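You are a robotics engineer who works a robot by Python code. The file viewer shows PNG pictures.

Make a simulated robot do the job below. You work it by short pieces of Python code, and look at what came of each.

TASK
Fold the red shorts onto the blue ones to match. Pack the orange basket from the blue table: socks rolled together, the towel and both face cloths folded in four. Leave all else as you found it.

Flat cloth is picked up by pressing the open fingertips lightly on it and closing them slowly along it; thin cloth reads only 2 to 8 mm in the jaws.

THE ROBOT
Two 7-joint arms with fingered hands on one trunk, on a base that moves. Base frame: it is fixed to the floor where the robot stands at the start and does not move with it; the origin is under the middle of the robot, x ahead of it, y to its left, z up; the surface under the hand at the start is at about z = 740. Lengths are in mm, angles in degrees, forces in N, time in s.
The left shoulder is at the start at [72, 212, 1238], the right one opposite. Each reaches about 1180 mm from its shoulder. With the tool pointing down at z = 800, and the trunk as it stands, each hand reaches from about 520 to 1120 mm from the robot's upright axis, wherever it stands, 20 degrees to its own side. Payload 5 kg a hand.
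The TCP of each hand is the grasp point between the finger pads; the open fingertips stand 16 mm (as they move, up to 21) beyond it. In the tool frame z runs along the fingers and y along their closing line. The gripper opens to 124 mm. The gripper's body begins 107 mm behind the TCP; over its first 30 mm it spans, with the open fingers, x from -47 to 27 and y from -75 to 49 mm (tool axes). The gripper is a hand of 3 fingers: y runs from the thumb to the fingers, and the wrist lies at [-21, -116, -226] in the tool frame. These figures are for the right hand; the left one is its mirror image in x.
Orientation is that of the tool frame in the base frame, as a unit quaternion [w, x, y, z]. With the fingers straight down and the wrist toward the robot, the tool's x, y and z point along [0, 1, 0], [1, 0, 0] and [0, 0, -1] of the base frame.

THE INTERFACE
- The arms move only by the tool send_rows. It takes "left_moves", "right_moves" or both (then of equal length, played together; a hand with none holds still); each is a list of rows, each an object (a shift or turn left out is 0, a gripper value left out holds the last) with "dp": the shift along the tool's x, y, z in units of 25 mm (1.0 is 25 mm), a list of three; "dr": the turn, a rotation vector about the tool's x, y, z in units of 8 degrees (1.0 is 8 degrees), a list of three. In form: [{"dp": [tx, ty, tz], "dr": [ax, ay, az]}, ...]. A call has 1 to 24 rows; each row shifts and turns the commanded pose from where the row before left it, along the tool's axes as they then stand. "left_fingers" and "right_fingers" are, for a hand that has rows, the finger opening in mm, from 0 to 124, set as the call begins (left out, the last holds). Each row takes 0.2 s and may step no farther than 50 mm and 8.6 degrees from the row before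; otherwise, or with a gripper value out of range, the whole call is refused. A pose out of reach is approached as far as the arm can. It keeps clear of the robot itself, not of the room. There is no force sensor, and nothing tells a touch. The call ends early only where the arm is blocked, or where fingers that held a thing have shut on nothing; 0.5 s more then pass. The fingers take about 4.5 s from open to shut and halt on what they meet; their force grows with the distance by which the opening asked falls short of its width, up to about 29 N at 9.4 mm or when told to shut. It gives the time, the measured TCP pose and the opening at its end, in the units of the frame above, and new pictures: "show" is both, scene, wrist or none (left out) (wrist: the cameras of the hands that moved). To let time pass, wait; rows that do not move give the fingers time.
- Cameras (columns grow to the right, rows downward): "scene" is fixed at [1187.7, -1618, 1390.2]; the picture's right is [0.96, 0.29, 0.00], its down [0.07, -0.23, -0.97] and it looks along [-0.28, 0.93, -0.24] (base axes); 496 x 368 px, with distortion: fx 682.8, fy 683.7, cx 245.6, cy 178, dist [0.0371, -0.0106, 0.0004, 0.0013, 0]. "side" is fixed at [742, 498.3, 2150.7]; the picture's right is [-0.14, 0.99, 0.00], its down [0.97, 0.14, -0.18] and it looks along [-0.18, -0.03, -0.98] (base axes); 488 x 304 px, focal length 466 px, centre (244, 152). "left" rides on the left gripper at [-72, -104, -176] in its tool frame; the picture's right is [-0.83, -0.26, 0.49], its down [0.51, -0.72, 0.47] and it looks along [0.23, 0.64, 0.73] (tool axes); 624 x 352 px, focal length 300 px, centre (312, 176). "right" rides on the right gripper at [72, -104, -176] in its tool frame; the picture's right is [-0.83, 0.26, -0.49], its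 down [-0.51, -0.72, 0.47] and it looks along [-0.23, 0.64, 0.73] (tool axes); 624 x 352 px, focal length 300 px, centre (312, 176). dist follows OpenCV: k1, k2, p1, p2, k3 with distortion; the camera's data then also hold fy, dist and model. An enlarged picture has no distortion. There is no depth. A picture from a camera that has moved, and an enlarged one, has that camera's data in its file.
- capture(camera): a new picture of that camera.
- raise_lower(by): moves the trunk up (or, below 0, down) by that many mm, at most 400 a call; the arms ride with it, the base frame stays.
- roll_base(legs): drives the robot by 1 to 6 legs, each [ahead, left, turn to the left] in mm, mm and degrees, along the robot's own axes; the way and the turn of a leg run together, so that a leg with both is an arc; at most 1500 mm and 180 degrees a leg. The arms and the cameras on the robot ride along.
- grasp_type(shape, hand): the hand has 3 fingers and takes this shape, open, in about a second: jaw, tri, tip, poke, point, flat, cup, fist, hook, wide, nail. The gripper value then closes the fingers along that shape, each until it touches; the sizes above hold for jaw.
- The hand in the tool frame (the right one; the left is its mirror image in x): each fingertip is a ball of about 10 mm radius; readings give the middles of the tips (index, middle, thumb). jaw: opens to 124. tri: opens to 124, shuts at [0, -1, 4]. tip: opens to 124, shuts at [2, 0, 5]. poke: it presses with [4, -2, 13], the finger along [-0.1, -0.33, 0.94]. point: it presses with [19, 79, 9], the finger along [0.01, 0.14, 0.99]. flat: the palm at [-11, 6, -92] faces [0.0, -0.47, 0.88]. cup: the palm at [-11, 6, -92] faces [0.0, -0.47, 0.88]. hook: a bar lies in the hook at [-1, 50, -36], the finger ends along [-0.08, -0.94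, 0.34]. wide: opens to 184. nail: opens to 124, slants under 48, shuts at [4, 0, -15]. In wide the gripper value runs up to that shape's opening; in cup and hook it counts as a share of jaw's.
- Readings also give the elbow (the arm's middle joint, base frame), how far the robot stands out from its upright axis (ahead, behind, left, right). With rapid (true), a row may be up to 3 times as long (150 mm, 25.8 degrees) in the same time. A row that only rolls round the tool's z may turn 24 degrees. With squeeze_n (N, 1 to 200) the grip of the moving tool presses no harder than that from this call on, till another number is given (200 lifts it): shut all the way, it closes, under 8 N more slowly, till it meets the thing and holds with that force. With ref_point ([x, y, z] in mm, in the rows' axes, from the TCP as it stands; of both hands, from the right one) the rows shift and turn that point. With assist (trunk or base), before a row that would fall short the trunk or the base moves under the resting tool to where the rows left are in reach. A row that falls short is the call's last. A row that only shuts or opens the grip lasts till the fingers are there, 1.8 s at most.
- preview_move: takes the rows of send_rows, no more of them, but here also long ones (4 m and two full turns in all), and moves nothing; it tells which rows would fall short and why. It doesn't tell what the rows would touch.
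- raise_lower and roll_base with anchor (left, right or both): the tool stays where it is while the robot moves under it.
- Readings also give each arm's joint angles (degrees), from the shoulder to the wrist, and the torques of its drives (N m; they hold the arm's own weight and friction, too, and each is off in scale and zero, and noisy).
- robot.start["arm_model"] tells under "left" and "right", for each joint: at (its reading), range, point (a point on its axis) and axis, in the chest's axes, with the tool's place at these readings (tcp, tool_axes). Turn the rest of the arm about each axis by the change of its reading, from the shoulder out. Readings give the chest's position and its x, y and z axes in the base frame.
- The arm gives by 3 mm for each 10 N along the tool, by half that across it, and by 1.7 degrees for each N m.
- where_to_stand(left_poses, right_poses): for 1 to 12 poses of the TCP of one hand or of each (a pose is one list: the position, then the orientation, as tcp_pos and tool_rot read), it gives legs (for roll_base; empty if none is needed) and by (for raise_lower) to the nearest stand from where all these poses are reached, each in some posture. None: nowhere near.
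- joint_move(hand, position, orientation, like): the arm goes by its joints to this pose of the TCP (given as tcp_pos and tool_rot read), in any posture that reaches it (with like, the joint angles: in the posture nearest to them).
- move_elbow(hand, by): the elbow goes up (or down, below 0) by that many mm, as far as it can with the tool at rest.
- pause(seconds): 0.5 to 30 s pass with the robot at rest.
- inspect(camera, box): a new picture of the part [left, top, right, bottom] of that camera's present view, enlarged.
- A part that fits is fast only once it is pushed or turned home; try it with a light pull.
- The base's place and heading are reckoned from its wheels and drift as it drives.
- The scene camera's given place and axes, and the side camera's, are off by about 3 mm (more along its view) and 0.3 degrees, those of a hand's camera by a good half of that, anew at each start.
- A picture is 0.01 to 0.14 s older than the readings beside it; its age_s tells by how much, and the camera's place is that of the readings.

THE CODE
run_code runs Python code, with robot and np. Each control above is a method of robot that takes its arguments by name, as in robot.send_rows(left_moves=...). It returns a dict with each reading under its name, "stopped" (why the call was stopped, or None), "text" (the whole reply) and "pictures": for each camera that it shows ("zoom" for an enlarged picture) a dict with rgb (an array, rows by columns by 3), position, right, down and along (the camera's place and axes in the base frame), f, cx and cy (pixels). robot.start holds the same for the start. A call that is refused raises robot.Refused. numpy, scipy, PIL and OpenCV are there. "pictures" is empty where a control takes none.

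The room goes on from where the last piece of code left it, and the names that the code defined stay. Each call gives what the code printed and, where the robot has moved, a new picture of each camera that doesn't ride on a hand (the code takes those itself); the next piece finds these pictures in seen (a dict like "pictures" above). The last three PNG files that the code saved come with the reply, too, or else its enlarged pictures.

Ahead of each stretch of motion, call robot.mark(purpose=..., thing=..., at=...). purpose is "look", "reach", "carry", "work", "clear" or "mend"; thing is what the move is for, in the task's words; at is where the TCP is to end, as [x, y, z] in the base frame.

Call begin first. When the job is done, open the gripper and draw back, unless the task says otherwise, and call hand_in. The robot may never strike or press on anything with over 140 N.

Request:
begin()

```text
The code runs in /workdir/runs/start0.
time_s: 0.0
left_tcp_pos: [341.7, 500.1, 904.3]
left_tool_rot: [-0.001, 0.706, 0.708, 0.003]
left_gripper_width: 123.7
left_shape: jaw
left_fingertips: [[-8.7, 70.1, 4.5], [15.7, 71.2, 5.1], [-0.7, -71.5, 2.1]]
left_joint angles: [-26.9, 38.9, 57.3, 143.1, 62.3, -69.8, 6.8]
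left_joint torques: [-7.69, 16.97, 13.44, 6.71, 0.16, 1.24, 0.15]
left_elbow: [-203.0, 536.1, 1016.0]
right_tcp_pos: [689.6, 72.3, 878.3]
right_tool_rot: [-0.002, 0.705, 0.709, 0.003]
right_gripper_width: 123.7
right_shape: jaw
right_fingertips: [[9.4, 71.2, 3.6], [-16.0, 71.9, 5.1], [0.4, -72.1, 2.7]]
right_joint angles: [60.9, 7.4, -42.0, 111.0, 3.6, -103.1, 43.2]
right_joint torques: [27.03, -5.26, 11.13, 10.14, -0.54, 1.31, 0.29]
right_elbow: [359.0, -248.8, 856.2]
trunk travel left (down, up): [-433.0, 131.0]
robot x, y, heading: [-4.4, 1.5, -0.1]
stands out: [790.0, 290.0, 630.0, 340.0]
chest position: [54.4, 0.2, 1247.8]
chest axes: [[0.8891, 0.0, -0.4578], [0.0, 1.0, 0.0], [0.4578, 0.0, 0.8891]]
at 0 s; pictures: scene, side
```

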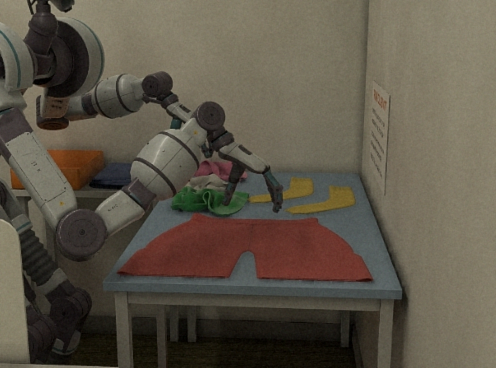

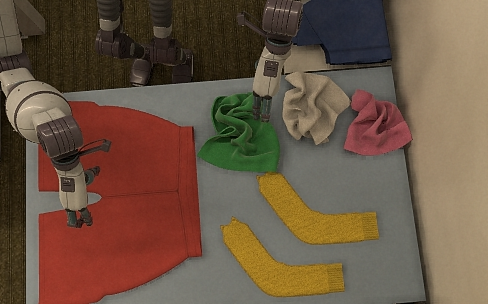

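```python
import numpy as np, json, os
from PIL import Image
print(os.getcwd())
s=robot.start
for k,v in s.items():
    if k!='pictures': print(k, v if k!='text' else '')
print([m for m in dir(robot) if not m.startswith('_')])
for k,p in s['pictures'].items():
    print(k,{a:(b if a!='rgb' else b.shape) for a,b in p.items()})
l=robot.capture(camera='left'); r=robot.capture(camera='right')
Image.fromarray(l['pictures']['left']['rgb']).resize((1248,704),Image.LANCZOS).save('l.png')
Image.fromarray(r['pictures']['right']['rgb']).resize((1248,704),Image.LANCZOS).save('r.png')
print(l['text'])
```

```text
/workdir/runs/start0
stopped None
text 
time_s 0.0
left_tcp_pos [341.7, 500.1, 904.3]
left_tool_rot [-0.001, 0.706, 0.708, 0.003]
left_gripper_width 123.7
left_shape jaw
left_fingertips [[-8.7, 70.1, 4.5], [15.7, 71.2, 5.1], [-0.7, -71.5, 2.1]]
left_joint angles [-26.9, 38.9, 57.3, 143.1, 62.3, -69.8, 6.8]
left_joint torques [-7.69, 16.97, 13.44, 6.71, 0.16, 1.24, 0.15]
left_elbow [-203.0, 536.1, 1016.0]
right_tcp_pos [689.6, 72.3, 878.3]
right_tool_rot [-0.002, 0.705, 0.709, 0.003]
right_gripper_width 123.7
right_shape jaw
right_fingertips [[9.4, 71.2, 3.6], [-16.0, 71.9, 5.1], [0.4, -72.1, 2.7]]
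right_joint angles [60.9, 7.4, -42.0, 111.0, 3.6, -103.1, 43.2]
right_joint torques [27.03, -5.26, 11.13, 10.14, -0.54, 1.31, 0.29]
right_elbow [359.0, -248.8, 856.2]
trunk travel left (down, up) [-433.0, 131.0]
robot x, y, heading [-4.4, 1.5, -0.1]
stands out [790.0, 290.0, 630.0, 340.0]
chest position [54.4, 0.2, 1247.8]
chest axes [[0.8891, 0.0, -0.4578], [0.0, 1.0, 0.0], [0.4578, 0.0, 0.8891]]
arm_model {'left': {'at': [-26.87, 38.9, 57.32, 143.12, 62.3, -69.84, 6.76], 'range': [[-66.0, 170.0], [-23.0, 147.0], [-147.0, 147.0], [2.0, 144.0], [-164.0, 164.0], [-115.0, 115.0], [-172.0, 172.0]], 'point': [[20.0, 127.9, 0.0], [20.0, 211.7, 0.0], [-30.5, 301.9, -99.6], [-122.4, 535.7, -324.0], [-8.4, 552.6, -234.6], [205.9, 519.8, -26.9], [255.5, 520.1, -50.6]], 'axis': [[0.0, -1.0, 0.0], [0.8921, 0.0, -0.4519], [0.3517, -0.628, 0.6942], [0.5976, -0.4202, -0.6829], [-0.7137, 0.1092, -0.6918], [-0.0457, -0.9929, -0.1096], [-0.902, -0.0061, 0.4316]], 'slides': [False, False, False, False, False, False, False], 'tcp': [412.7, 500.0, -173.7], 'tool_axes': [[-0.0051, 1.0, 0.0035], [0.8876, 0.003, 0.4607], [0.4607, 0.0054, -0.8876]]}, 'right': {'at': [60.87, 7.38, -41.97, 111.02, 3.61, -103.08, 43.25], 'range': [[-66.0, 170.0], [-23.0, 147.0], [-147.0, 147.0], [2.0, 144.0], [-164.0, 164.0], [-115.0, 115.0], [-172.0, 172.0]], 'point': [[20.0, -128.0, 0.0], [20.0, -211.7, 0.0], [144.3, -230.2, -69.3], [450.1, -249.3, -209.2], [498.5, -151.1, -112.9], [527.7, 48.6, 109.4], [577.2, 49.1, 85.7]], 'axis': [[0.0, -1.0, 0.0], [-0.4869, 0.0, -0.8735], [0.8662, -0.1284, -0.4828], [0.2422, -0.7374, 0.6306], [0.0971, 0.6651, 0.7404], [0.3026, -0.7285, 0.6147], [0.9016, 0.0095, -0.4325]], 'slides': [False, False, False, False, False, False, False], 'tcp': [734.0, 72.3, -37.5], 'tool_axes': [[-0.0085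, 1.0, 0.0042], [0.888, 0.0056, 0.4598], [0.4597, 0.0077, -0.888]]}}
['Refused', 'start']
scene {'position': array([ 1187.7, -1618. ,  1390.2]), 'right': array([0.9567, 0.291 , 0.    ]), 'down': array([ 0.0708, -0.2327, -0.97  ]), 'along': array([-0.2823,  0.928 , -0.2433]), 'f': 682.8, 'cx': 245.6, 'cy': 178.0, 'fy': 683.7, 'dist': array([ 0.0371, -0.0106,  0.0004,  0.0013,  0.    ]), 'model': 'radial', 'age_s': 0.083, 'rgb': (368, 496, 3)}
right {'position': array([ 584.6,  141.9, 1054.6]), 'right': array([ 0.2644, -0.8323,  0.4872]), 'down': array([-0.7185, -0.507 , -0.4763]), 'along': array([ 0.6434, -0.2241, -0.732 ]), 'f': 300.0, 'cx': 312.0, 'cy': 176.0, 'age_s': 0.041, 'rgb': (352, 624, 3)}
left {'position': array([ 236. ,  425.7, 1079.5]), 'right': array([-0.2588, -0.8283, -0.4969]), 'down': array([-0.7209,  0.508 , -0.4713]), 'along': array([ 0.6428,  0.2362, -0.7287]), 'f': 300.0, 'cx': 312.0, 'cy': 176.0, 'age_s': 0.029, 'rgb': (352, 624, 3)}
side {'position': array([ 742. ,  498.3, 2150.7]), 'right': array([-0.1411,  0.99  ,  0.    ]), 'down': array([ 0.974 ,  0.1388, -0.1788]), 'along': array([-0.177 , -0.0252, -0.9839]), 'f': 466.2, 'cx': 244.0, 'cy': 152.0, 'age_s': 0.07, 'rgb': (304, 488, 3)}
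taken
at 0 s; pictures: l.png, r.png
```

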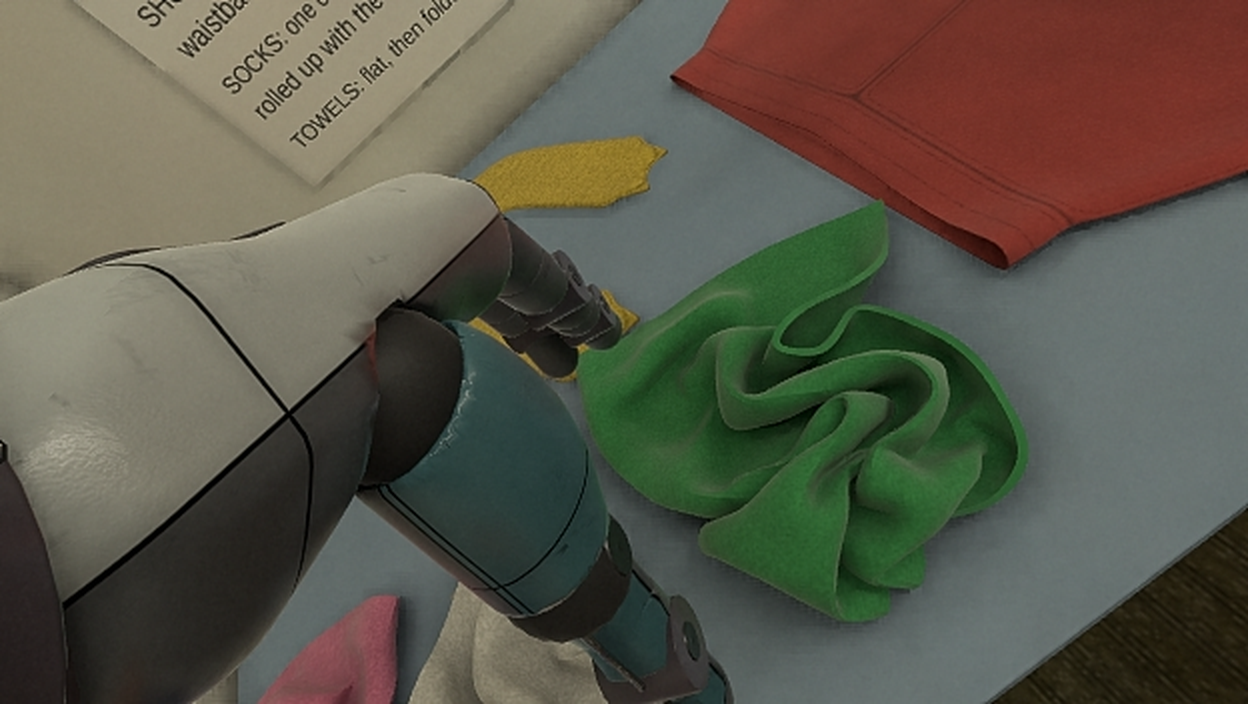

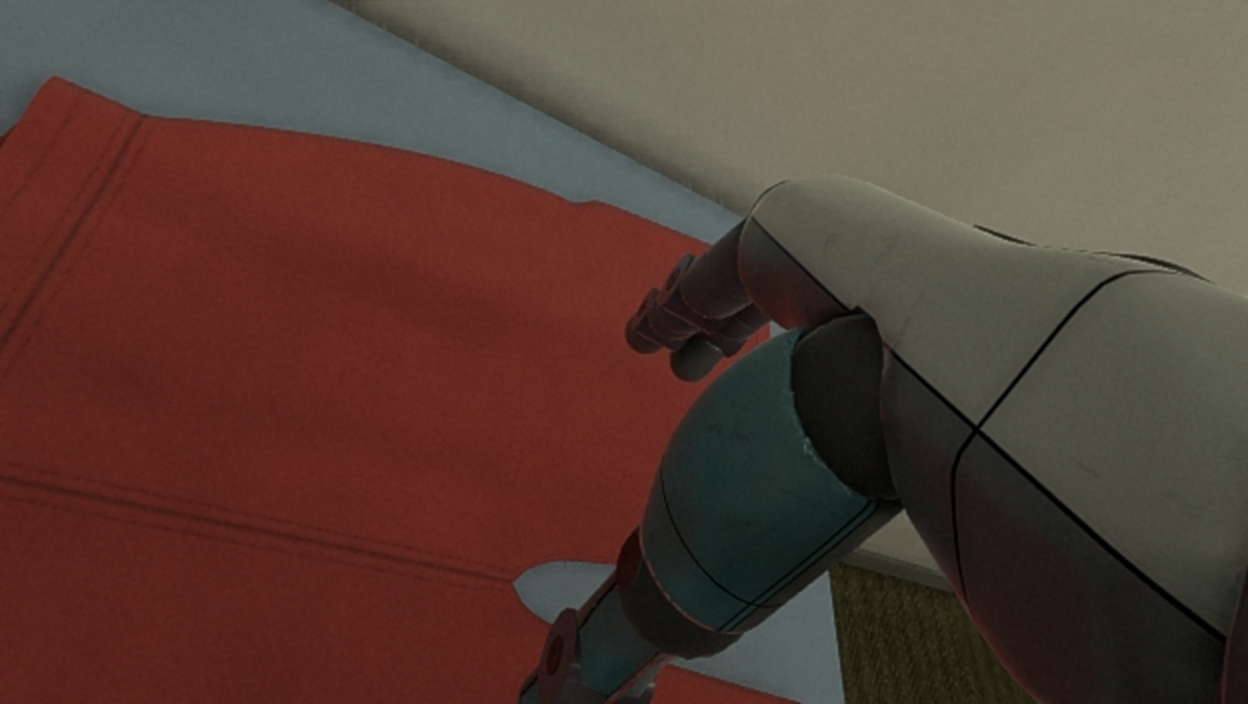

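```python
def zoom(cam, box, name=None, scale=1):
    z=robot.inspect(camera=cam, box=list(box))
    p=z['pictures']['zoom']
    if name:
        im=Image.fromarray(p['rgb'])
        if scale!=1: im=im.resize((int(im.width*scale),int(im.height*scale)),Image.LANCZOS)
        im.save(name)
    return p
p=zoom('scene',[350,70,410,210],'a.png'); print(p['rgb'].shape,{a:b for a,b in p.items() if a!='rgb'})
p=zoom('scene',[0,130,160,230],'b.png'); print(p['rgb'].shape)
p=zoom('side',[270,0,410,90],'c.png'); print(p['rgb'].shape)
```

```text
(369, 496, 3) {'position': array([ 1187.7, -1618. ,  1390.2]), 'right': array([0.9567, 0.291 , 0.    ]), 'down': array([ 0.0708, -0.2327, -0.97  ]), 'along': array([-0.2823,  0.928 , -0.2433]), 'f': 1804.1, 'cx': -106.2, 'cy': 284.5, 'age_s': 0.083}
(369, 496, 3)
(304, 488, 3)
at 0 s; pictures: a.png, b.png, c.png
```

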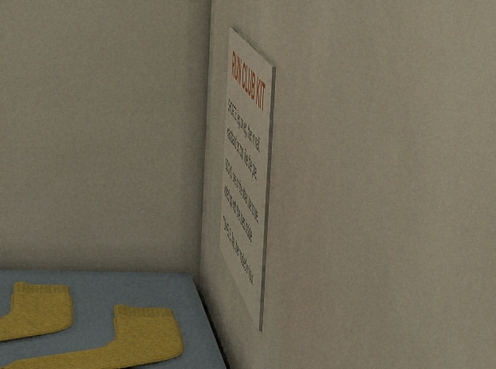

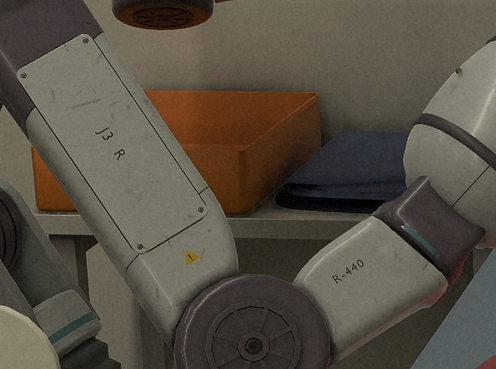

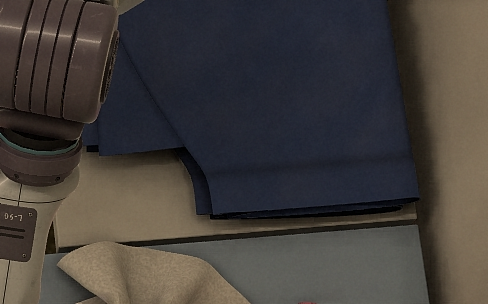

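```python
import cv2
p=zoom('scene',[365,78,395,140]); a=p['rgb']; print(a.shape,p['f'])
p2=zoom('scene',[365,135,395,197]); b=p2['rgb']
Image.fromarray(np.vstack([a[:,150:350],b[:,150:350]])).resize((1200,1100),Image.LANCZOS).save('a.png')
p=zoom('left',[30,0,270,100],'b.png',2)
```

```text
(369, 496, 3) 4077.8
at 0 s; pictures: a.png, b.png
```

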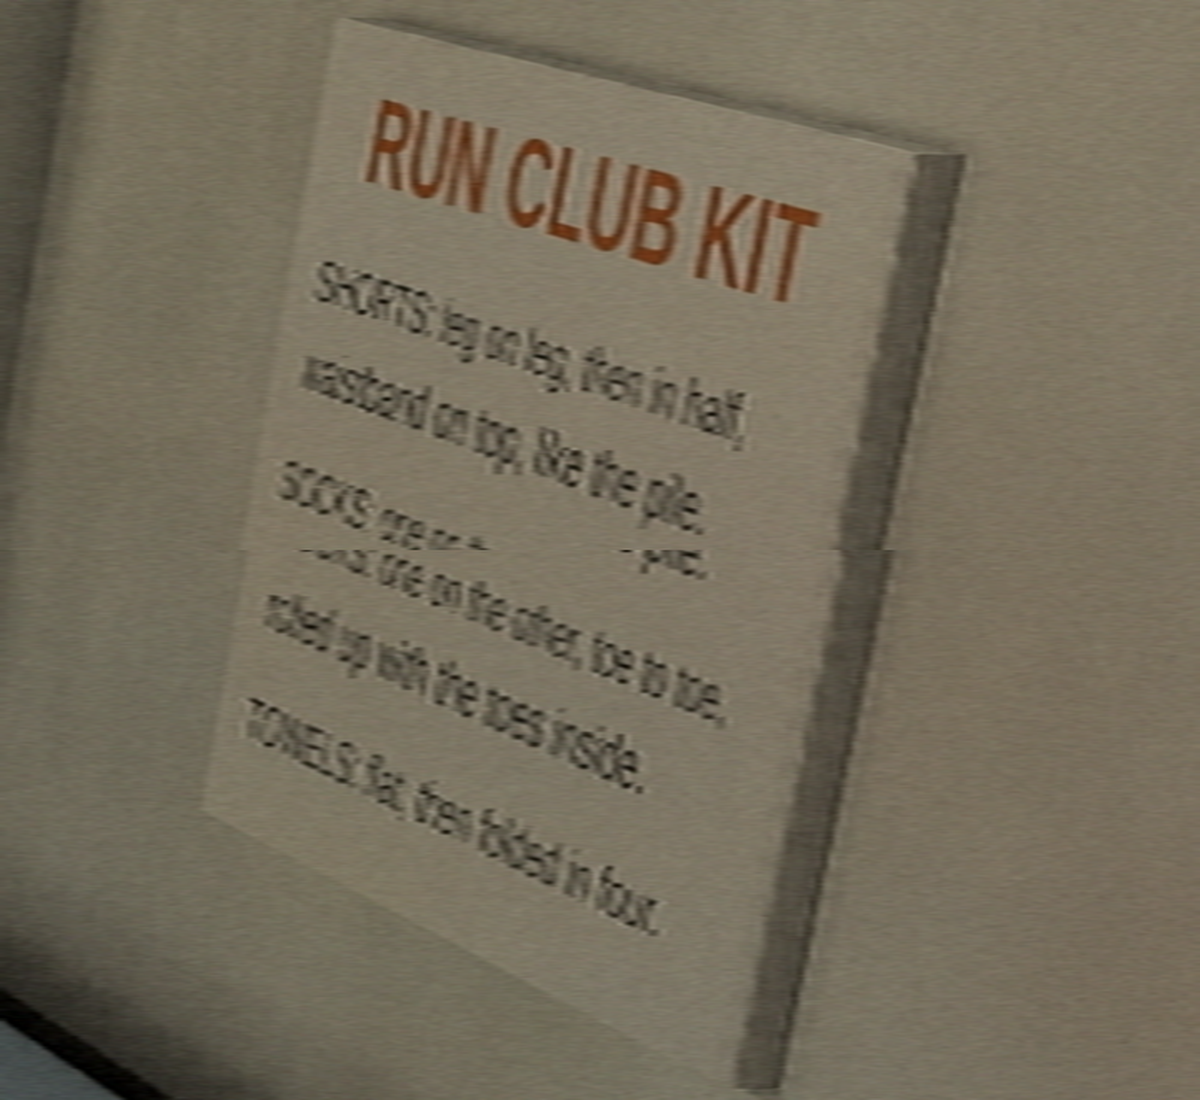

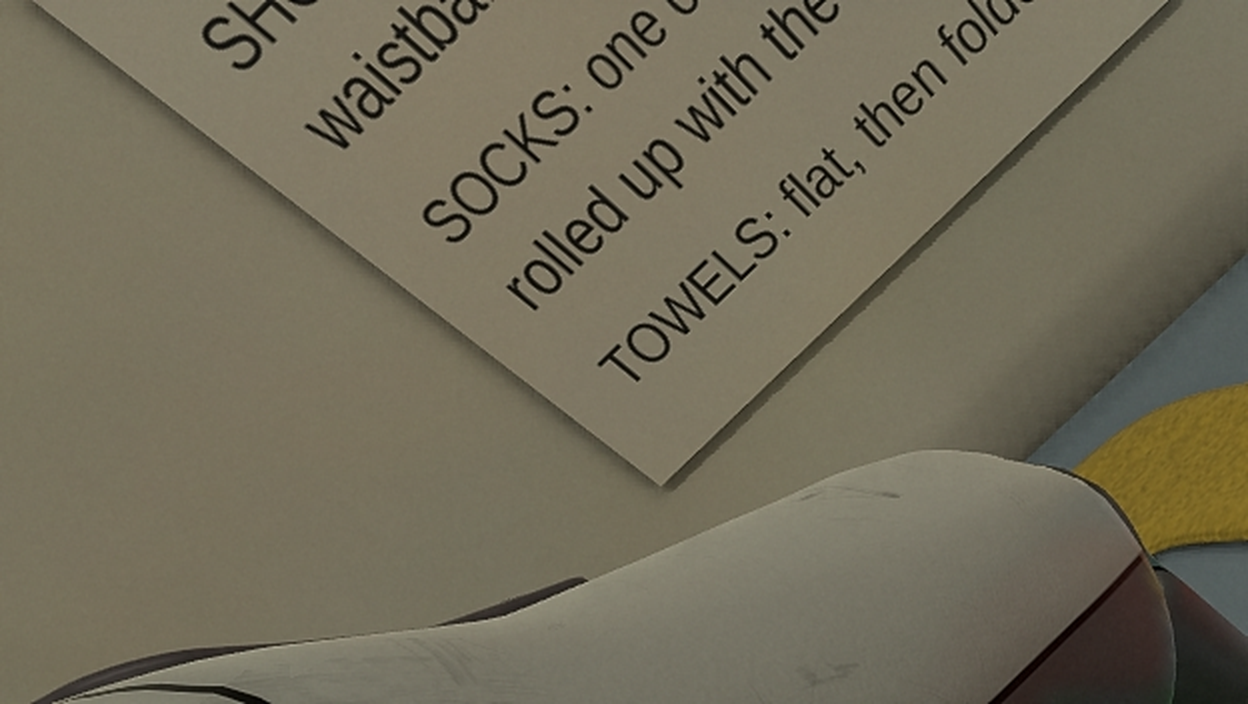

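```python
from scipy.spatial.transform import Rotation as R
def proj(p, X):
    X=np.asarray(X,float); d=X-np.array(p['position'])
    z=d@np.array(p['along']); x=d@np.array(p['right'])/z; y=d@np.array(p['down'])/z
    if 'dist' in p and p['dist'] is not None:
        k1,k2,p1,p2,k3=p['dist']; r2=x*x+y*y; g=1+k1*r2+k2*r2*r2+k3*r2**3
        x,y=x*g+2*p1*x*y+p2*(r2+2*x*x), y*g+p1*(r2+2*y*y)+2*p2*x*y
    return np.stack([p['cx']+p['f']*x, p['cy']+p.get('fy',p['f'])*y],-1), z
def ray(p,u,v):
    x=(u-p['cx'])/p['f']; y=(v-p['cy'])/p.get('fy',p['f'])
    if 'dist' in p and p['dist'] is not None:
        pt=cv2.undistortPoints(np.array([[[x,y]]],float),np.eye(3),np.array(p['dist']))[0,0]; x,y=pt
    d=np.array(p['along'])+x*np.array(p['right'])+y*np.array(p['down'])
    return np.array(p['position'],float), d/np.linalg.norm(d)
def onz(p,u,v,z=740):
    o,d=ray(p,u,v); return o+d*(z-o[2])/d[2]
def tri(*obs):
    A=np.zeros((3,3)); b=np.zeros(3); rs=[]
    for p,u,v in obs:
        o,d=ray(p,u,v); M=np.eye(3)-np.outer(d,d); A+=M; b+=M@o; rs.append((o,M))
    X=np.linalg.solve(A,b)
    return X,[float(np.linalg.norm(M@(X-o))) for o,M in rs]
def ortho(ps,xr,yr,z=740,res=1.0,grid=50,name=None,gain=1.4):
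    # picture: right = +y ... like the side camera: rows = +x, cols = +y
    xs=np.arange(xr[0],xr[1],res); ys=np.arange(yr[0],yr[1],res)
    X,Y=np.meshgrid(xs,ys,indexing='ij'); P=np.stack([X,Y,np.full_like(X,z,dtype=float)],-1)
    out=np.zeros(X.shape+(3,),np.uint8); best=np.full(X.shape,-1e9)
    for p in ps:
        uv,zz=proj(p,P); h,w=p['rgb'].shape[:2]
        u=uv[...,0]-0.5; v=uv[...,1]-0.5
        m=np.minimum(np.minimum(u,w-1-u),np.minimum(v,h-1-v)); m[zz<=0]=-1
        im=cv2.remap(p['rgb'],u.astype(np.float32),v.astype(np.float32),cv2.INTER_CUBIC)
        sel=(m>0)&(m>best); out[sel]=im[sel]; best[sel]=m[sel]
    raw=out.copy()
    out=np.clip(out.astype(float)*gain,0,255).astype(np.uint8)
    if grid:
        ov=out.copy()
        for gx in np.arange(np.ceil(xr[0]/grid)*grid,xr[1],grid):
            r_=int(round((gx-xr[0])/res)); cv2.line(ov,(0,r_),(out.shape[1],r_),(255,255,255),1)
        for gy in np.arange(np.ceil(yr[0]/grid)*grid,yr[1],grid):
            c_=int(round((gy-yr[0])/res)); cv2.line(ov,(c_,0),(c_,out.shape[0]),(255,255,255),1)
        out=cv2.addWeighted(ov,0.22,out,0.78,0)
        for gx in np.arange(np.ceil(xr[0]/grid)*grid,xr[1],grid):
            r_=int(round((gx-xr[0])/res)); cv2.putText(out,str(int(gx)),(2,r_-2),cv2.FONT_HERSHEY_SIMPLEX,0.42,(255,255,0),1,cv2.LINE_AA)
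        for gy in np.arange(np.ceil(yr[0]/grid)*grid,yr[1],grid):
            c_=int(round((gy-yr[0])/res)); cv2.putText(out,str(int(gy)),(c_+2,12),cv2.FONT_HERSHEY_SIMPLEX,0.42,(0,255,255),1,cv2.LINE_AA)
    if name: Image.fromarray(out).save(name)
    return raw
SIDE=robot.start['pictures']['side']; SCENE=robot.start['pictures']['scene']
def side_tiles(xr,yr,z=740,mag=3):
    C=np.array([[x,y,z] for x in xr for y in yr],float); uv,_=proj(SIDE,C)
    u0,v0=np.maximum(uv.min(0)-3,0); u1,v1=np.minimum(uv.max(0)+3,[488,304])
    tw,th=488/mag,304/mag
    nu=max(1,int(np.ceil((u1-u0-6)/(tw-6)))); nv=max(1,int(np.ceil((v1-v0-6)/(th-6))))
    us=np.linspace(u0,max(u0,u1-tw),nu); vs=np.linspace(v0,max(v0,v1-th),nv)
    ps=[]
    for u in us:
        for v in vs:
            u_=min(u,488-tw); v_=min(v,304-th)
            ps.append(zoom('side',[int(u_),int(v_),int(u_+tw),int(v_+th)]))
    return ps
def top(xr,yr,z=740,res=1.0,mag=3,name='top.png',grid=50):
    ps=side_tiles(xr,yr,z,mag); raw=ortho(ps,xr,yr,z,res,grid,name); return ps,raw
ps0,raw0=top((-50,1050),(-300,1150),res=1.0)
print(len(ps0))
```

```text
16
at 0 s; pictures: top.png
```

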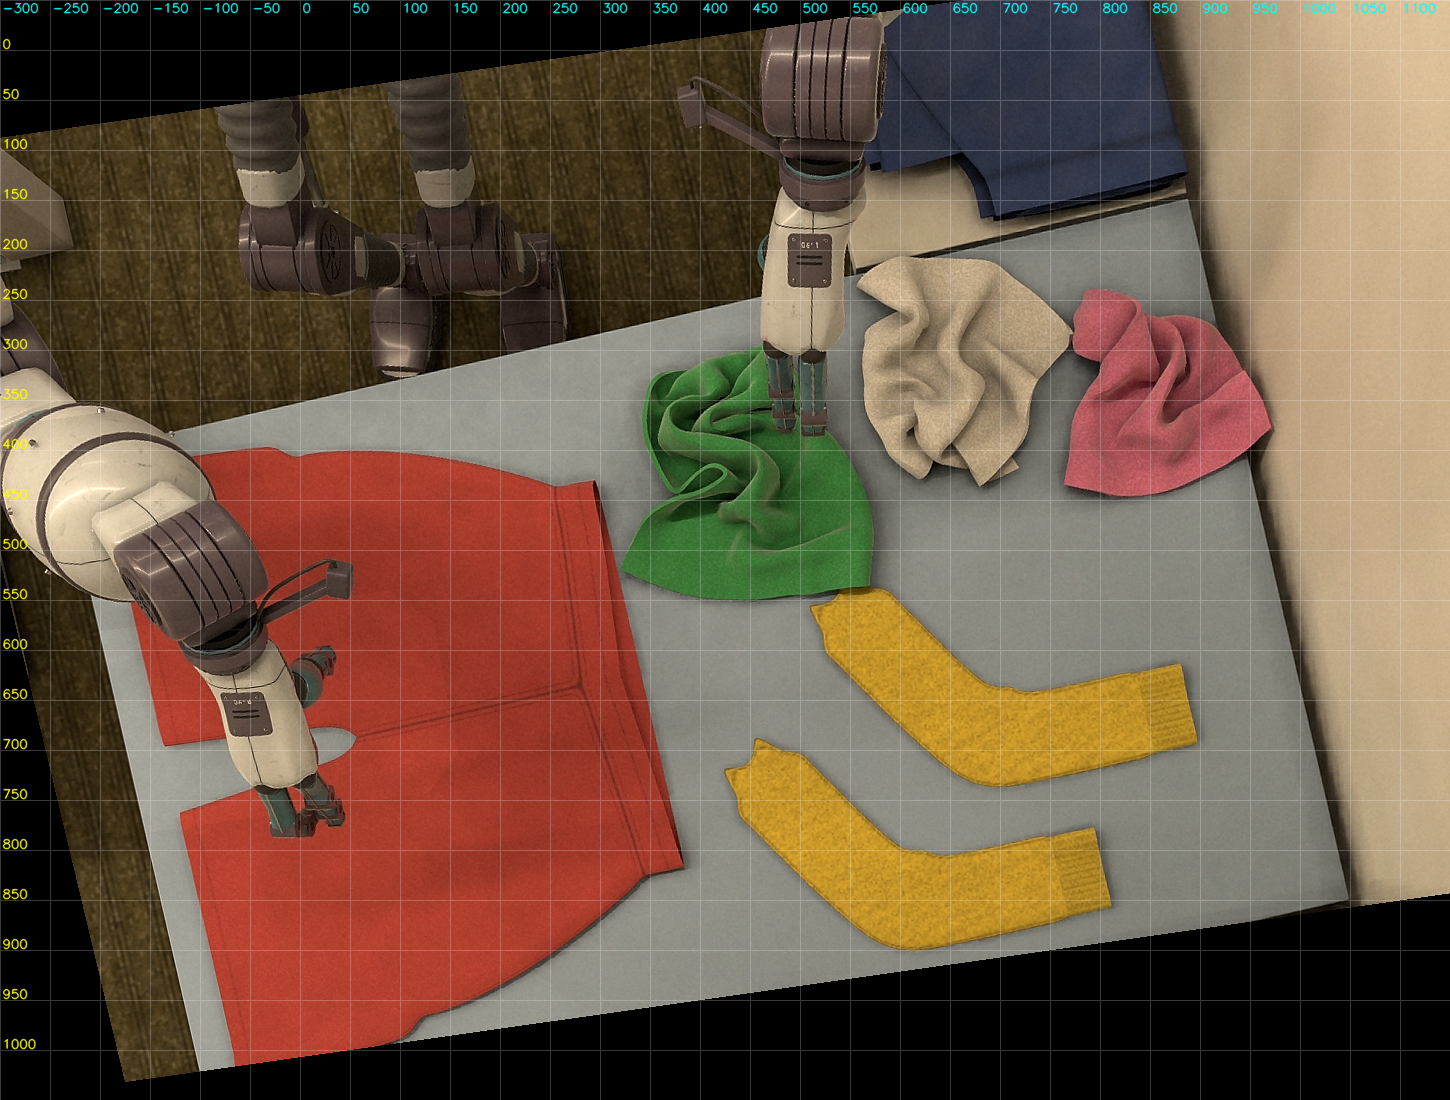

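```python
def mosaic(cam, box, mag=3, name='m.png', gain=1.3):
    # returns a virtual pinhole picture of the box magnified
    base={'scene':SCENE,'side':SIDE}.get(cam) or robot.capture(camera=cam)['pictures'][cam]
    H,W=base['rgb'].shape[:2]; tw,th=W/mag,H/mag
    u0,v0,u1,v1=box
    nu=max(1,int(np.ceil((u1-u0-8)/(tw-8)))); nv=max(1,int(np.ceil((v1-v0-8)/(th-8))))
    ps=[]
    for u in np.linspace(u0,max(u0,u1-tw),nu):
        for v in np.linspace(v0,max(v0,v1-th),nv):
            u=min(u,W-tw); v=min(v,H-th)
            ps.append(zoom(cam,[int(u),int(v),int(u+tw),int(v+th)]))
    q={k:ps[0][k] for k in ('position','right','down','along')}
    q['f']=base['f']*mag; q['cx']=(base['cx']-u0)*mag; q['cy']=(base['cy']-v0)*mag
    w,h=int((u1-u0)*mag),int((v1-v0)*mag)
    U,V=np.meshgrid(np.arange(w)+.5,np.arange(h)+.5)
    out=np.zeros((h,w,3),np.uint8); best=np.full((h,w),-1e9)
    for p in ps:
        u=(U-q['cx'])/q['f']*p['f']+p['cx']-.5; v=(V-q['cy'])/q['f']*p['f']+p['cy']-.5
        hh,ww=p['rgb'].shape[:2]
        m=np.minimum(np.minimum(u,ww-1-u),np.minimum(v,hh-1-v))
        im=cv2.remap(p['rgb'],u.astype(np.float32),v.astype(np.float32),cv2.INTER_CUBIC)
        sel=(m>-1)&(m>best); out[sel]=im[sel]; best[sel]=m[sel]
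    q['rgb']=out
    if name: Image.fromarray(np.clip(out*float(gain),0,255).astype(np.uint8)).save(name)
    return q
sc0=mosaic('scene',[0,0,496,368],3,'a.png',1.5)
sd0=mosaic('side',[0,0,488,304],3,'b.png')
```

```text
at 0 s; pictures: a.png, b.png
```

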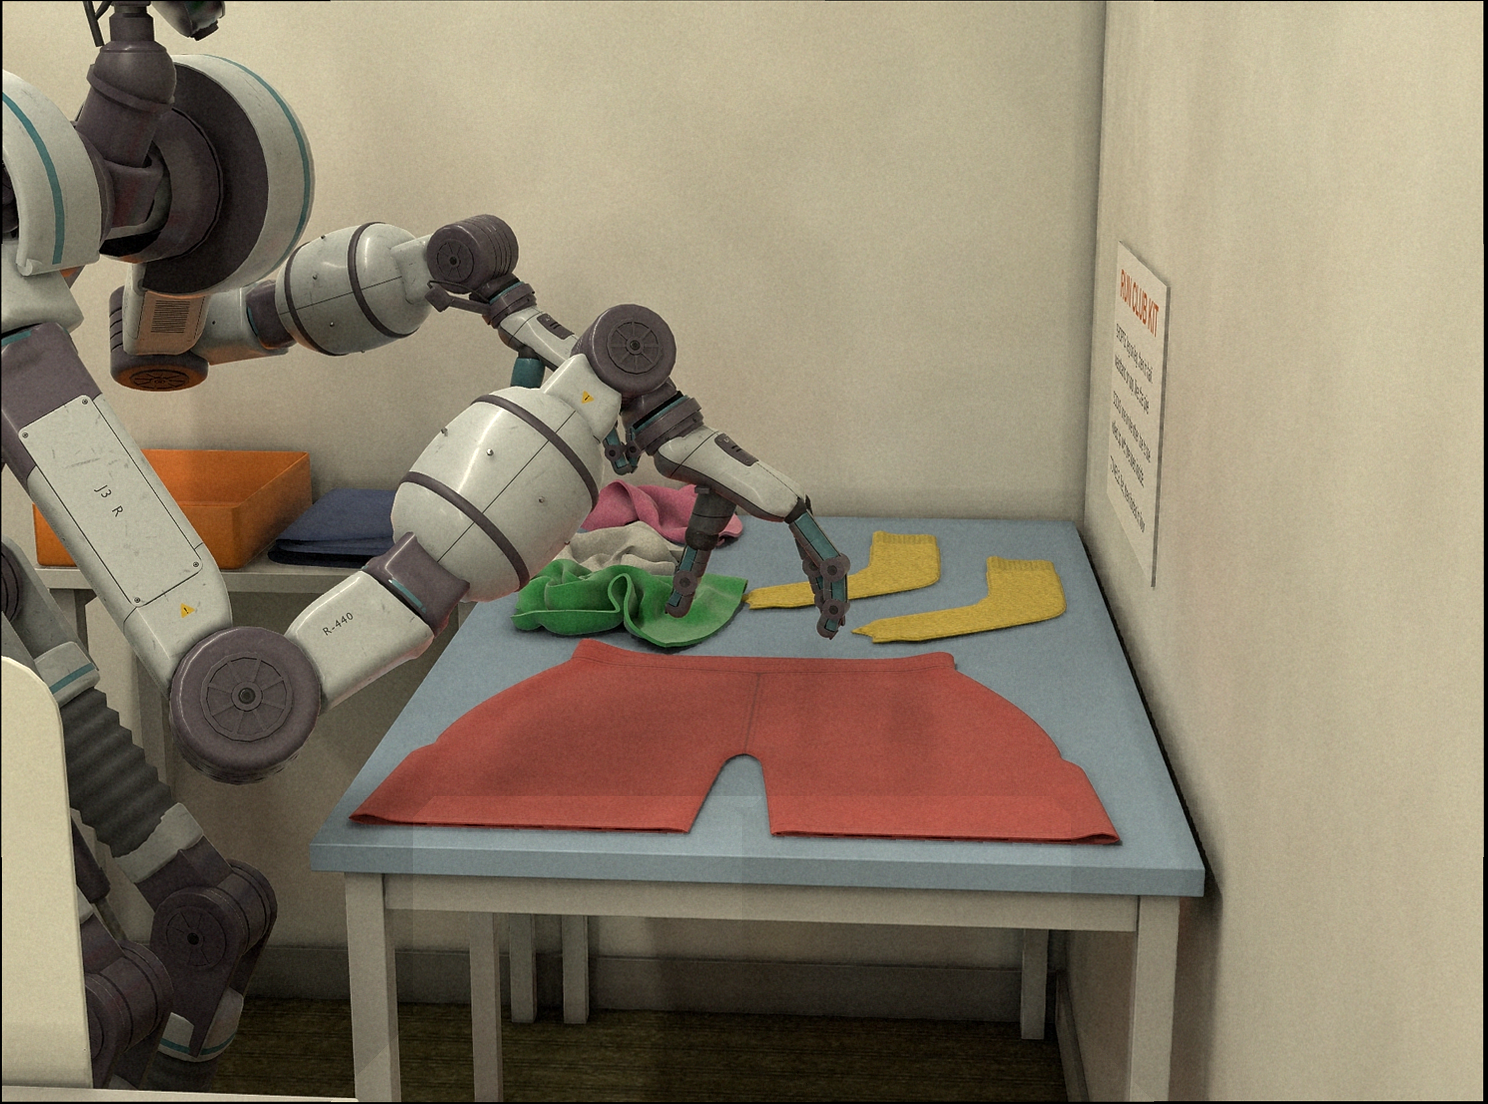

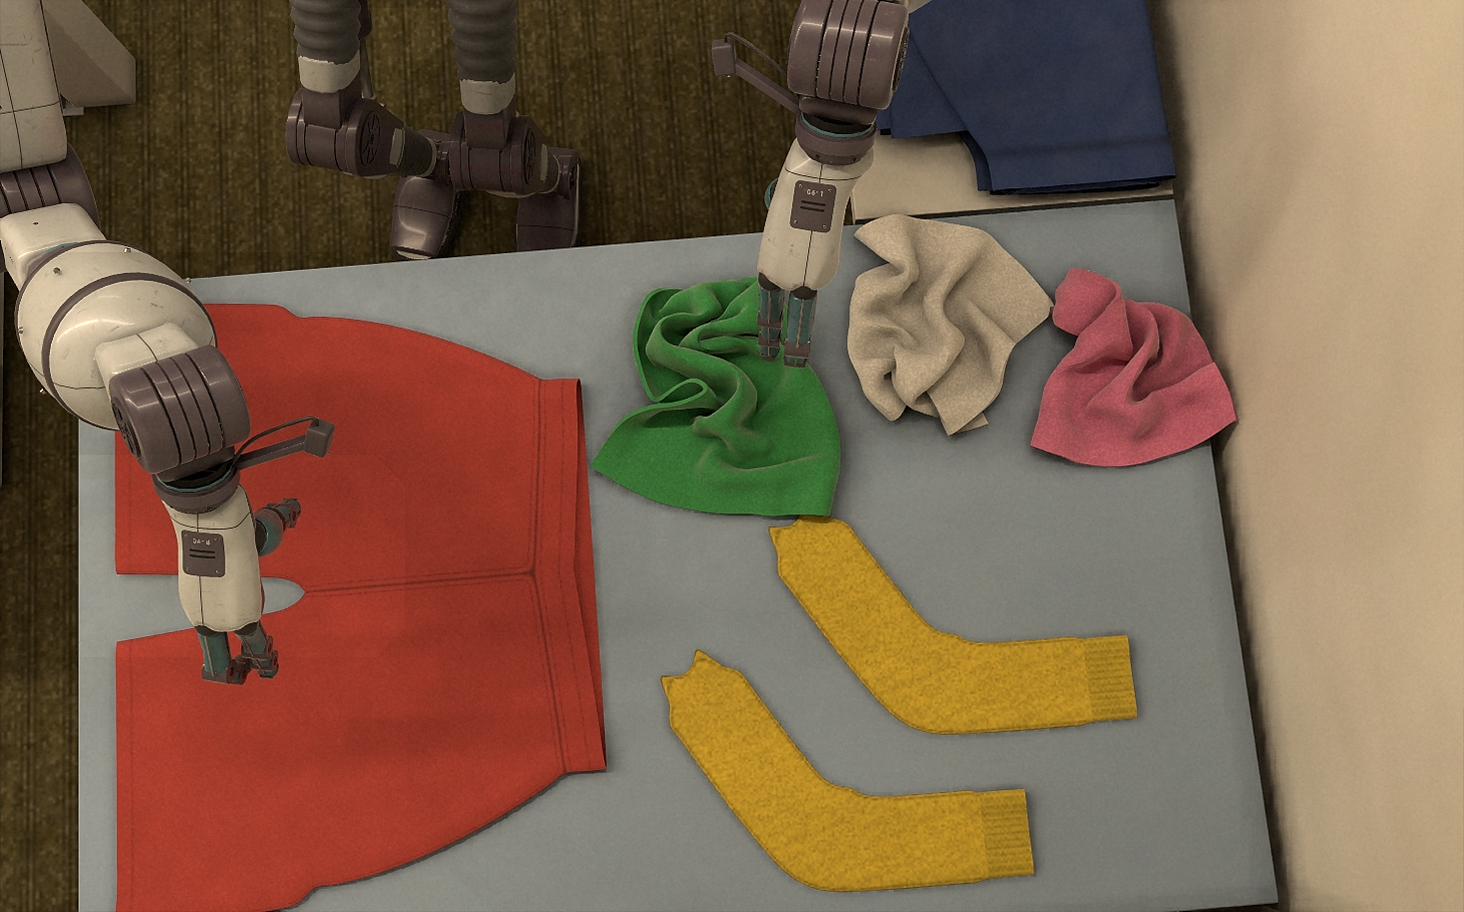

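```python
print('far-left corner',tri((sc0,1073,521),(sd0,1277,903)))
print('sock2 cuff a',tri((sc0,987,557),(sd0,1025,790)))
print('sock2 cuff b',tri((sc0,1053,560),(sd0,1034,874)))
print('sock2 toe',tri((sc0,852,631),(sd0,698,650)))
print('crotch',tri((sc0,744,754),(sd0,305,593)))
print('leg inner far',tri((sc0,771,833),(sd0,117,642)))
print('leg inner near',tri((sc0,690,830),(sd0,116,573)))
print('waist near',tri((sc0,583,639),(sd0,580,379)))
print('waist far',tri((sc0,951,653),(sd0,605,769)))
for n,(u,v) in dict(nr=(310,844),fr=(1204,868),fl=(1073,521)).items(): print(n,onz(sc0,u,v))
for n,(u,v) in dict(nl=(1174,199),n1=(200,279),r1=(80,460),r2=(79,900),fl=(1277,903)).items(): print(n,onz(sd0,u,v))
```

```text
far-left corner (array([ 847.13197089, 1044.9003253 ,  744.35627367]), [2.0347343101743394, 2.03473431017429])
sock2 cuff a (array([776.19283049, 791.22900773, 753.04039137]), [1.283838411968855, 1.283838411968894])
sock2 cuff b (array([854.01806261, 808.58405341, 750.86545843]), [0.8484930913697423, 0.8484930913699162])
sock2 toe (array([687.91100294, 456.41301357, 747.37760236]), [0.5884006324114142, 0.5884006324115031])
crotch (array([686.43569037,  57.6349882 , 746.11109884]), [1.5980684898910353, 1.5980684898907265])
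leg inner far (array([ 761.36447655, -117.45997057,  747.70813454]), [0.9647583892737908, 0.9647583892737869])
leg inner near (array([ 695.52104575, -132.70972777,  748.61800083]), [0.3822351993779098, 0.3822351993779575])
waist near (array([435.83036764, 298.35706403, 762.3493112 ]), [0.7008673456641664, 0.7008673456639573])
waist far (array([812.87482746, 383.34309228, 755.77075172]), [2.4492820404032147, 2.449282040403238])
nr [ 402.78615106 -231.00062292  740.        ]
fr [1102.58920248  -68.98855794  740.        ]
fl [ 842.97976071 1061.38581566  740.        ]
nl [147.82880549 887.17333406 740.        ]
n1 [ 380.11616686 -117.09959369  740.        ]
r1 [ 586.60654962 -198.61801053  740.        ]
r2 [1010.52038193 -102.71384483  740.        ]
fl [ 849.47463703 1047.02595868  740.        ]
at 0 s; pictures: none, as the robot has not moved
```

```python
TH=np.radians(13.0)
RT=R.from_euler('z',TH).as_matrix()
def W(p): return RT@np.asarray(p,float)      # table frame -> base
def T(p): return RT.T@np.asarray(p,float)    # base -> table frame
def camT(p):
    q=dict(p)
    for k in ('position','right','down','along'): q[k]=T(p[k])
    return q
def q2m(q): return R.from_quat([q[1],q[2],q[3],q[0]]).as_matrix()
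def m2q(M):
    x,y,z,w=R.from_matrix(M).as_quat(); return [float(w),float(x),float(y),float(z)]
R0=np.array([[0,1,0],[1,0,0],[0,0,-1]],float).T
def ori(yaw=0,pitch=0,roll=0):
    # table frame. yaw about up; pitch>0: fingers point forward (along tool y); roll>0: fingers point to the hand's left (+x tool)
    return R.from_euler('z',yaw,degrees=True).as_matrix()@R.from_euler('y',-pitch,degrees=True).as_matrix()@R.from_euler('x',roll,degrees=True).as_matrix()@R0
print(ori(0,30,0)[:,2],ori(0,0,30)[:,2])
AM=robot.start['arm_model']
def rot(ax,th):
    K=np.array([[0,-ax[2],ax[1]],[ax[2],0,-ax[0]],[-ax[1],ax[0],0]]); return np.eye(3)+np.sin(th)*K+(1-np.cos(th))*K@K
def fk(h,q):
    m=AM[h]; Rm=np.eye(3); t=np.zeros(3); pts=[]; axs=[]
    for i in range(7):
        ax=np.array(m['axis'][i]); ax/=np.linalg.norm(ax); p=np.array(m['point'][i])
        pts.append(Rm@p+t); axs.append(Rm@ax)
        Ri=rot(ax,np.radians(q[i]-m['at'][i])); t=Rm@(p-Ri@p)+t; Rm=Rm@Ri
    return Rm@np.array(m['tcp'])+t, Rm@np.array(m['tool_axes']).T, np.array(pts), np.array(axs)
ST=dict(robot.start)
def chestT(s=None):
    s=s or ST
    return T(s['chest position']), RT.T@np.array(s['chest axes']).T
def ik(h,p,M,q0=None,chest=None,iters=150):
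    c,Cm=chest or chestT()
    pc=Cm.T@(np.asarray(p,float)-c); Mc=Cm.T@M
    q=np.array(q0 if q0 is not None else ST[h+'_joint angles'],float); lo,hi=np.array(AM[h]['range']).T
    for it in range(iters):
        t,Rm,pts,axs=fk(h,q); e=np.r_[(pc-t)/300,R.from_matrix(Mc@Rm.T).as_rotvec()]
        if np.linalg.norm(e)<1e-3: break
        J=np.vstack([np.cross(axs,t-pts).T/300,axs.T]); free=np.ones(7,bool)
        for _ in range(3):
            Jf=J*free; dq=Jf.T@np.linalg.solve(Jf@Jf.T+0.003*np.eye(6),e)
            bad=((q<=lo+1e-6)&(dq<0))|((q>=hi-1e-6)&(dq>0))
            if not bad.any(): break
            free&=~bad
        dq=np.degrees(dq); dq*=min(1,12/max(1e-9,np.abs(dq).max())); q=np.clip(q+dq,lo,hi)
    return q,np.linalg.norm(e[:3])*300,np.degrees(np.linalg.norm(e[3:])),(Cm@pts.T).T+c
for h in ('left','right'):
    t,Rm,pts,axs=fk(h,ST[h+'_joint angles']); c,Cm=chestT(); print(h,W(Cm@t+c),ST[h+'_tcp_pos']); print(((Cm@pts.T).T+c).round())
def topT(ar,br,z=743,res=1.0,mag=3,name='top.png',grid=50,gain=1.4):
    C=np.array([W([a,b,z]) for a in ar for b in br]); uv,_=proj(SIDE,C)
    u0,v0=np.maximum(uv.min(0)-3,0); u1,v1=np.minimum(uv.max(0)+3,[488,304])
    tw,th=488/mag,304/mag
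    nu=max(1,int(np.ceil((u1-u0-6)/(tw-6)))); nv=max(1,int(np.ceil((v1-v0-6)/(th-6))))
    ps=[]
    for u in np.linspace(u0,max(u0,u1-tw),nu):
        for v in np.linspace(v0,max(v0,v1-th),nv):
            u_=min(u,488-tw); v_=min(v,304-th)
            ps.append(camT(zoom('side',[int(u_),int(v_),int(u_+tw),int(v_+th)])))
    raw=ortho(ps,ar,br,z,res,grid,name,gain); return ps,raw
ps0T=[camT(p) for p in ps0]
raw0T=ortho(ps0T,(100,1100),(-400,900),746,1.0,50,'top.png')
ortho([camT(sc0)],(300,1100),(-400,300),747,1.0,50,'b.png');
```

```text
[ 0.5        0.        -0.8660254] [ 0.         0.5       -0.8660254]
left [341.77085754 500.19177434 904.17933665] [341.7, 500.1, 904.3]
[[  99.  109. 1239.]
 [ 118.  190. 1239.]
 [  50.  298. 1173.]
 [ -77.  568. 1016.]
 [  65.  552. 1043.]
 [ 336.  456. 1129.]
 [ 369.  449. 1086.]]
right [689.94490473  72.26458126 878.37565212] [689.6, 72.3, 878.3]
[[  42. -141. 1239.]
 [  23. -222. 1239.]
 [  95. -258. 1120.]
 [ 294. -324.  856.]
 [ 401. -247.  919.]
 [ 570.  -81. 1103.]
 [ 602.  -88. 1060.]]
at 0 s; pictures: top.png, b.png
```

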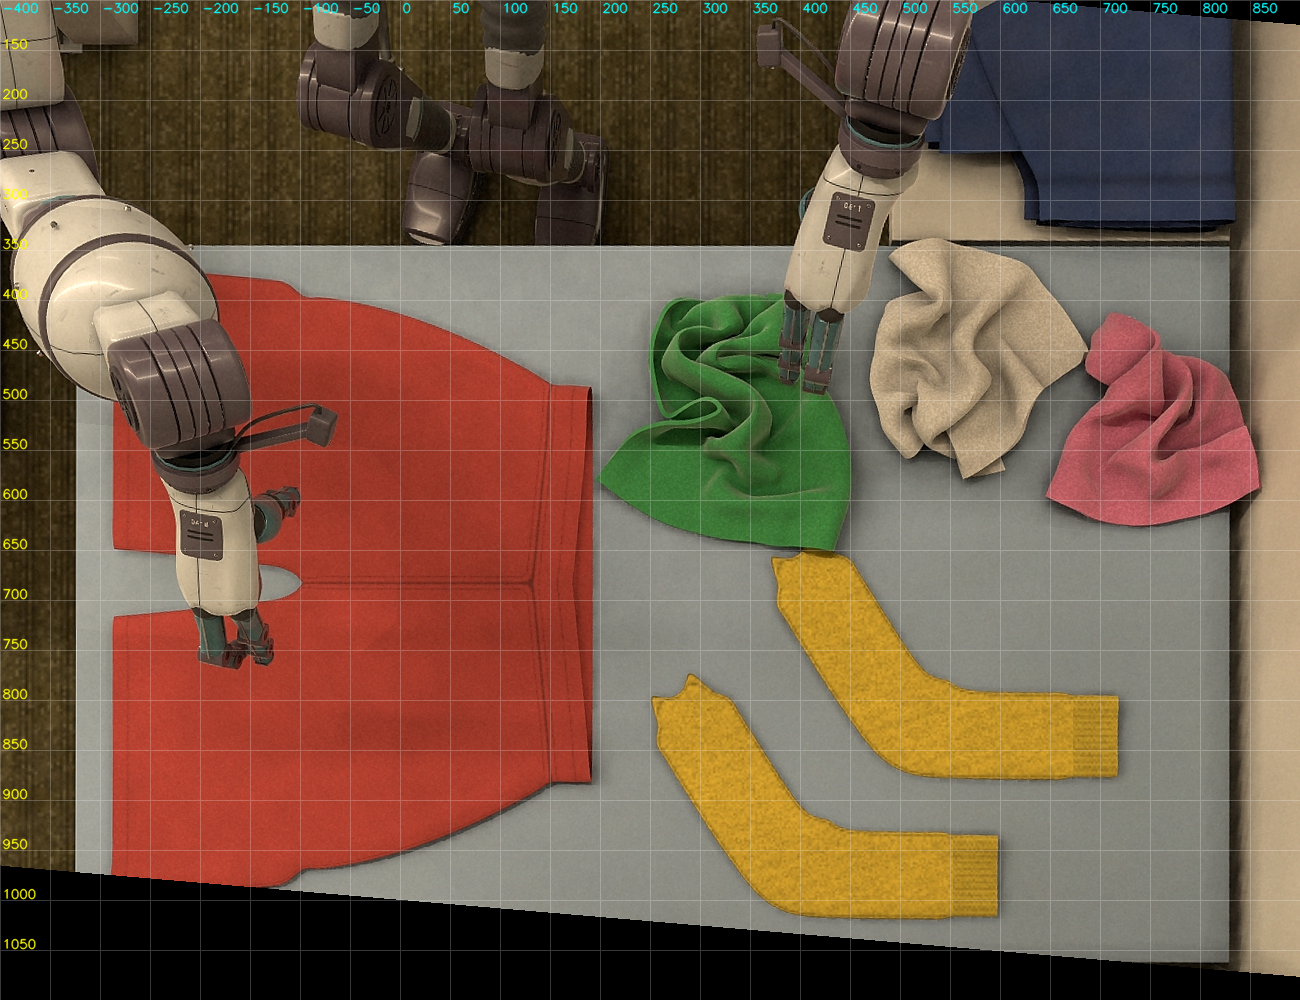

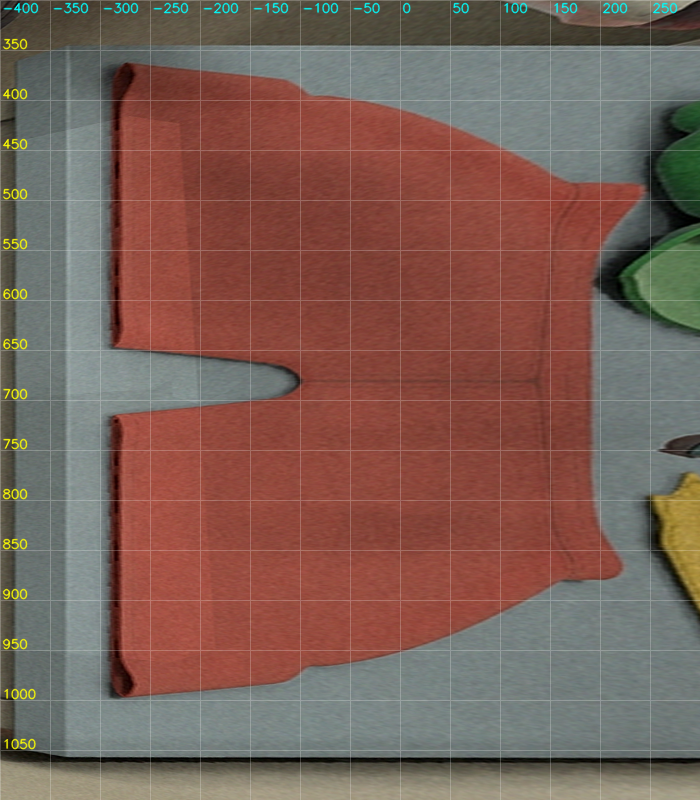

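```python
m1=mosaic('scene',[0,135,170,215],6,'a.png',1.7)
m2=mosaic('side',[260,0,410,90],6,'b.png',1.7)
m3=mosaic('side',[0,0,100,100],6,'c.png',1.5)
```

```text
at 0 s; pictures: a.png, b.png, c.png
```

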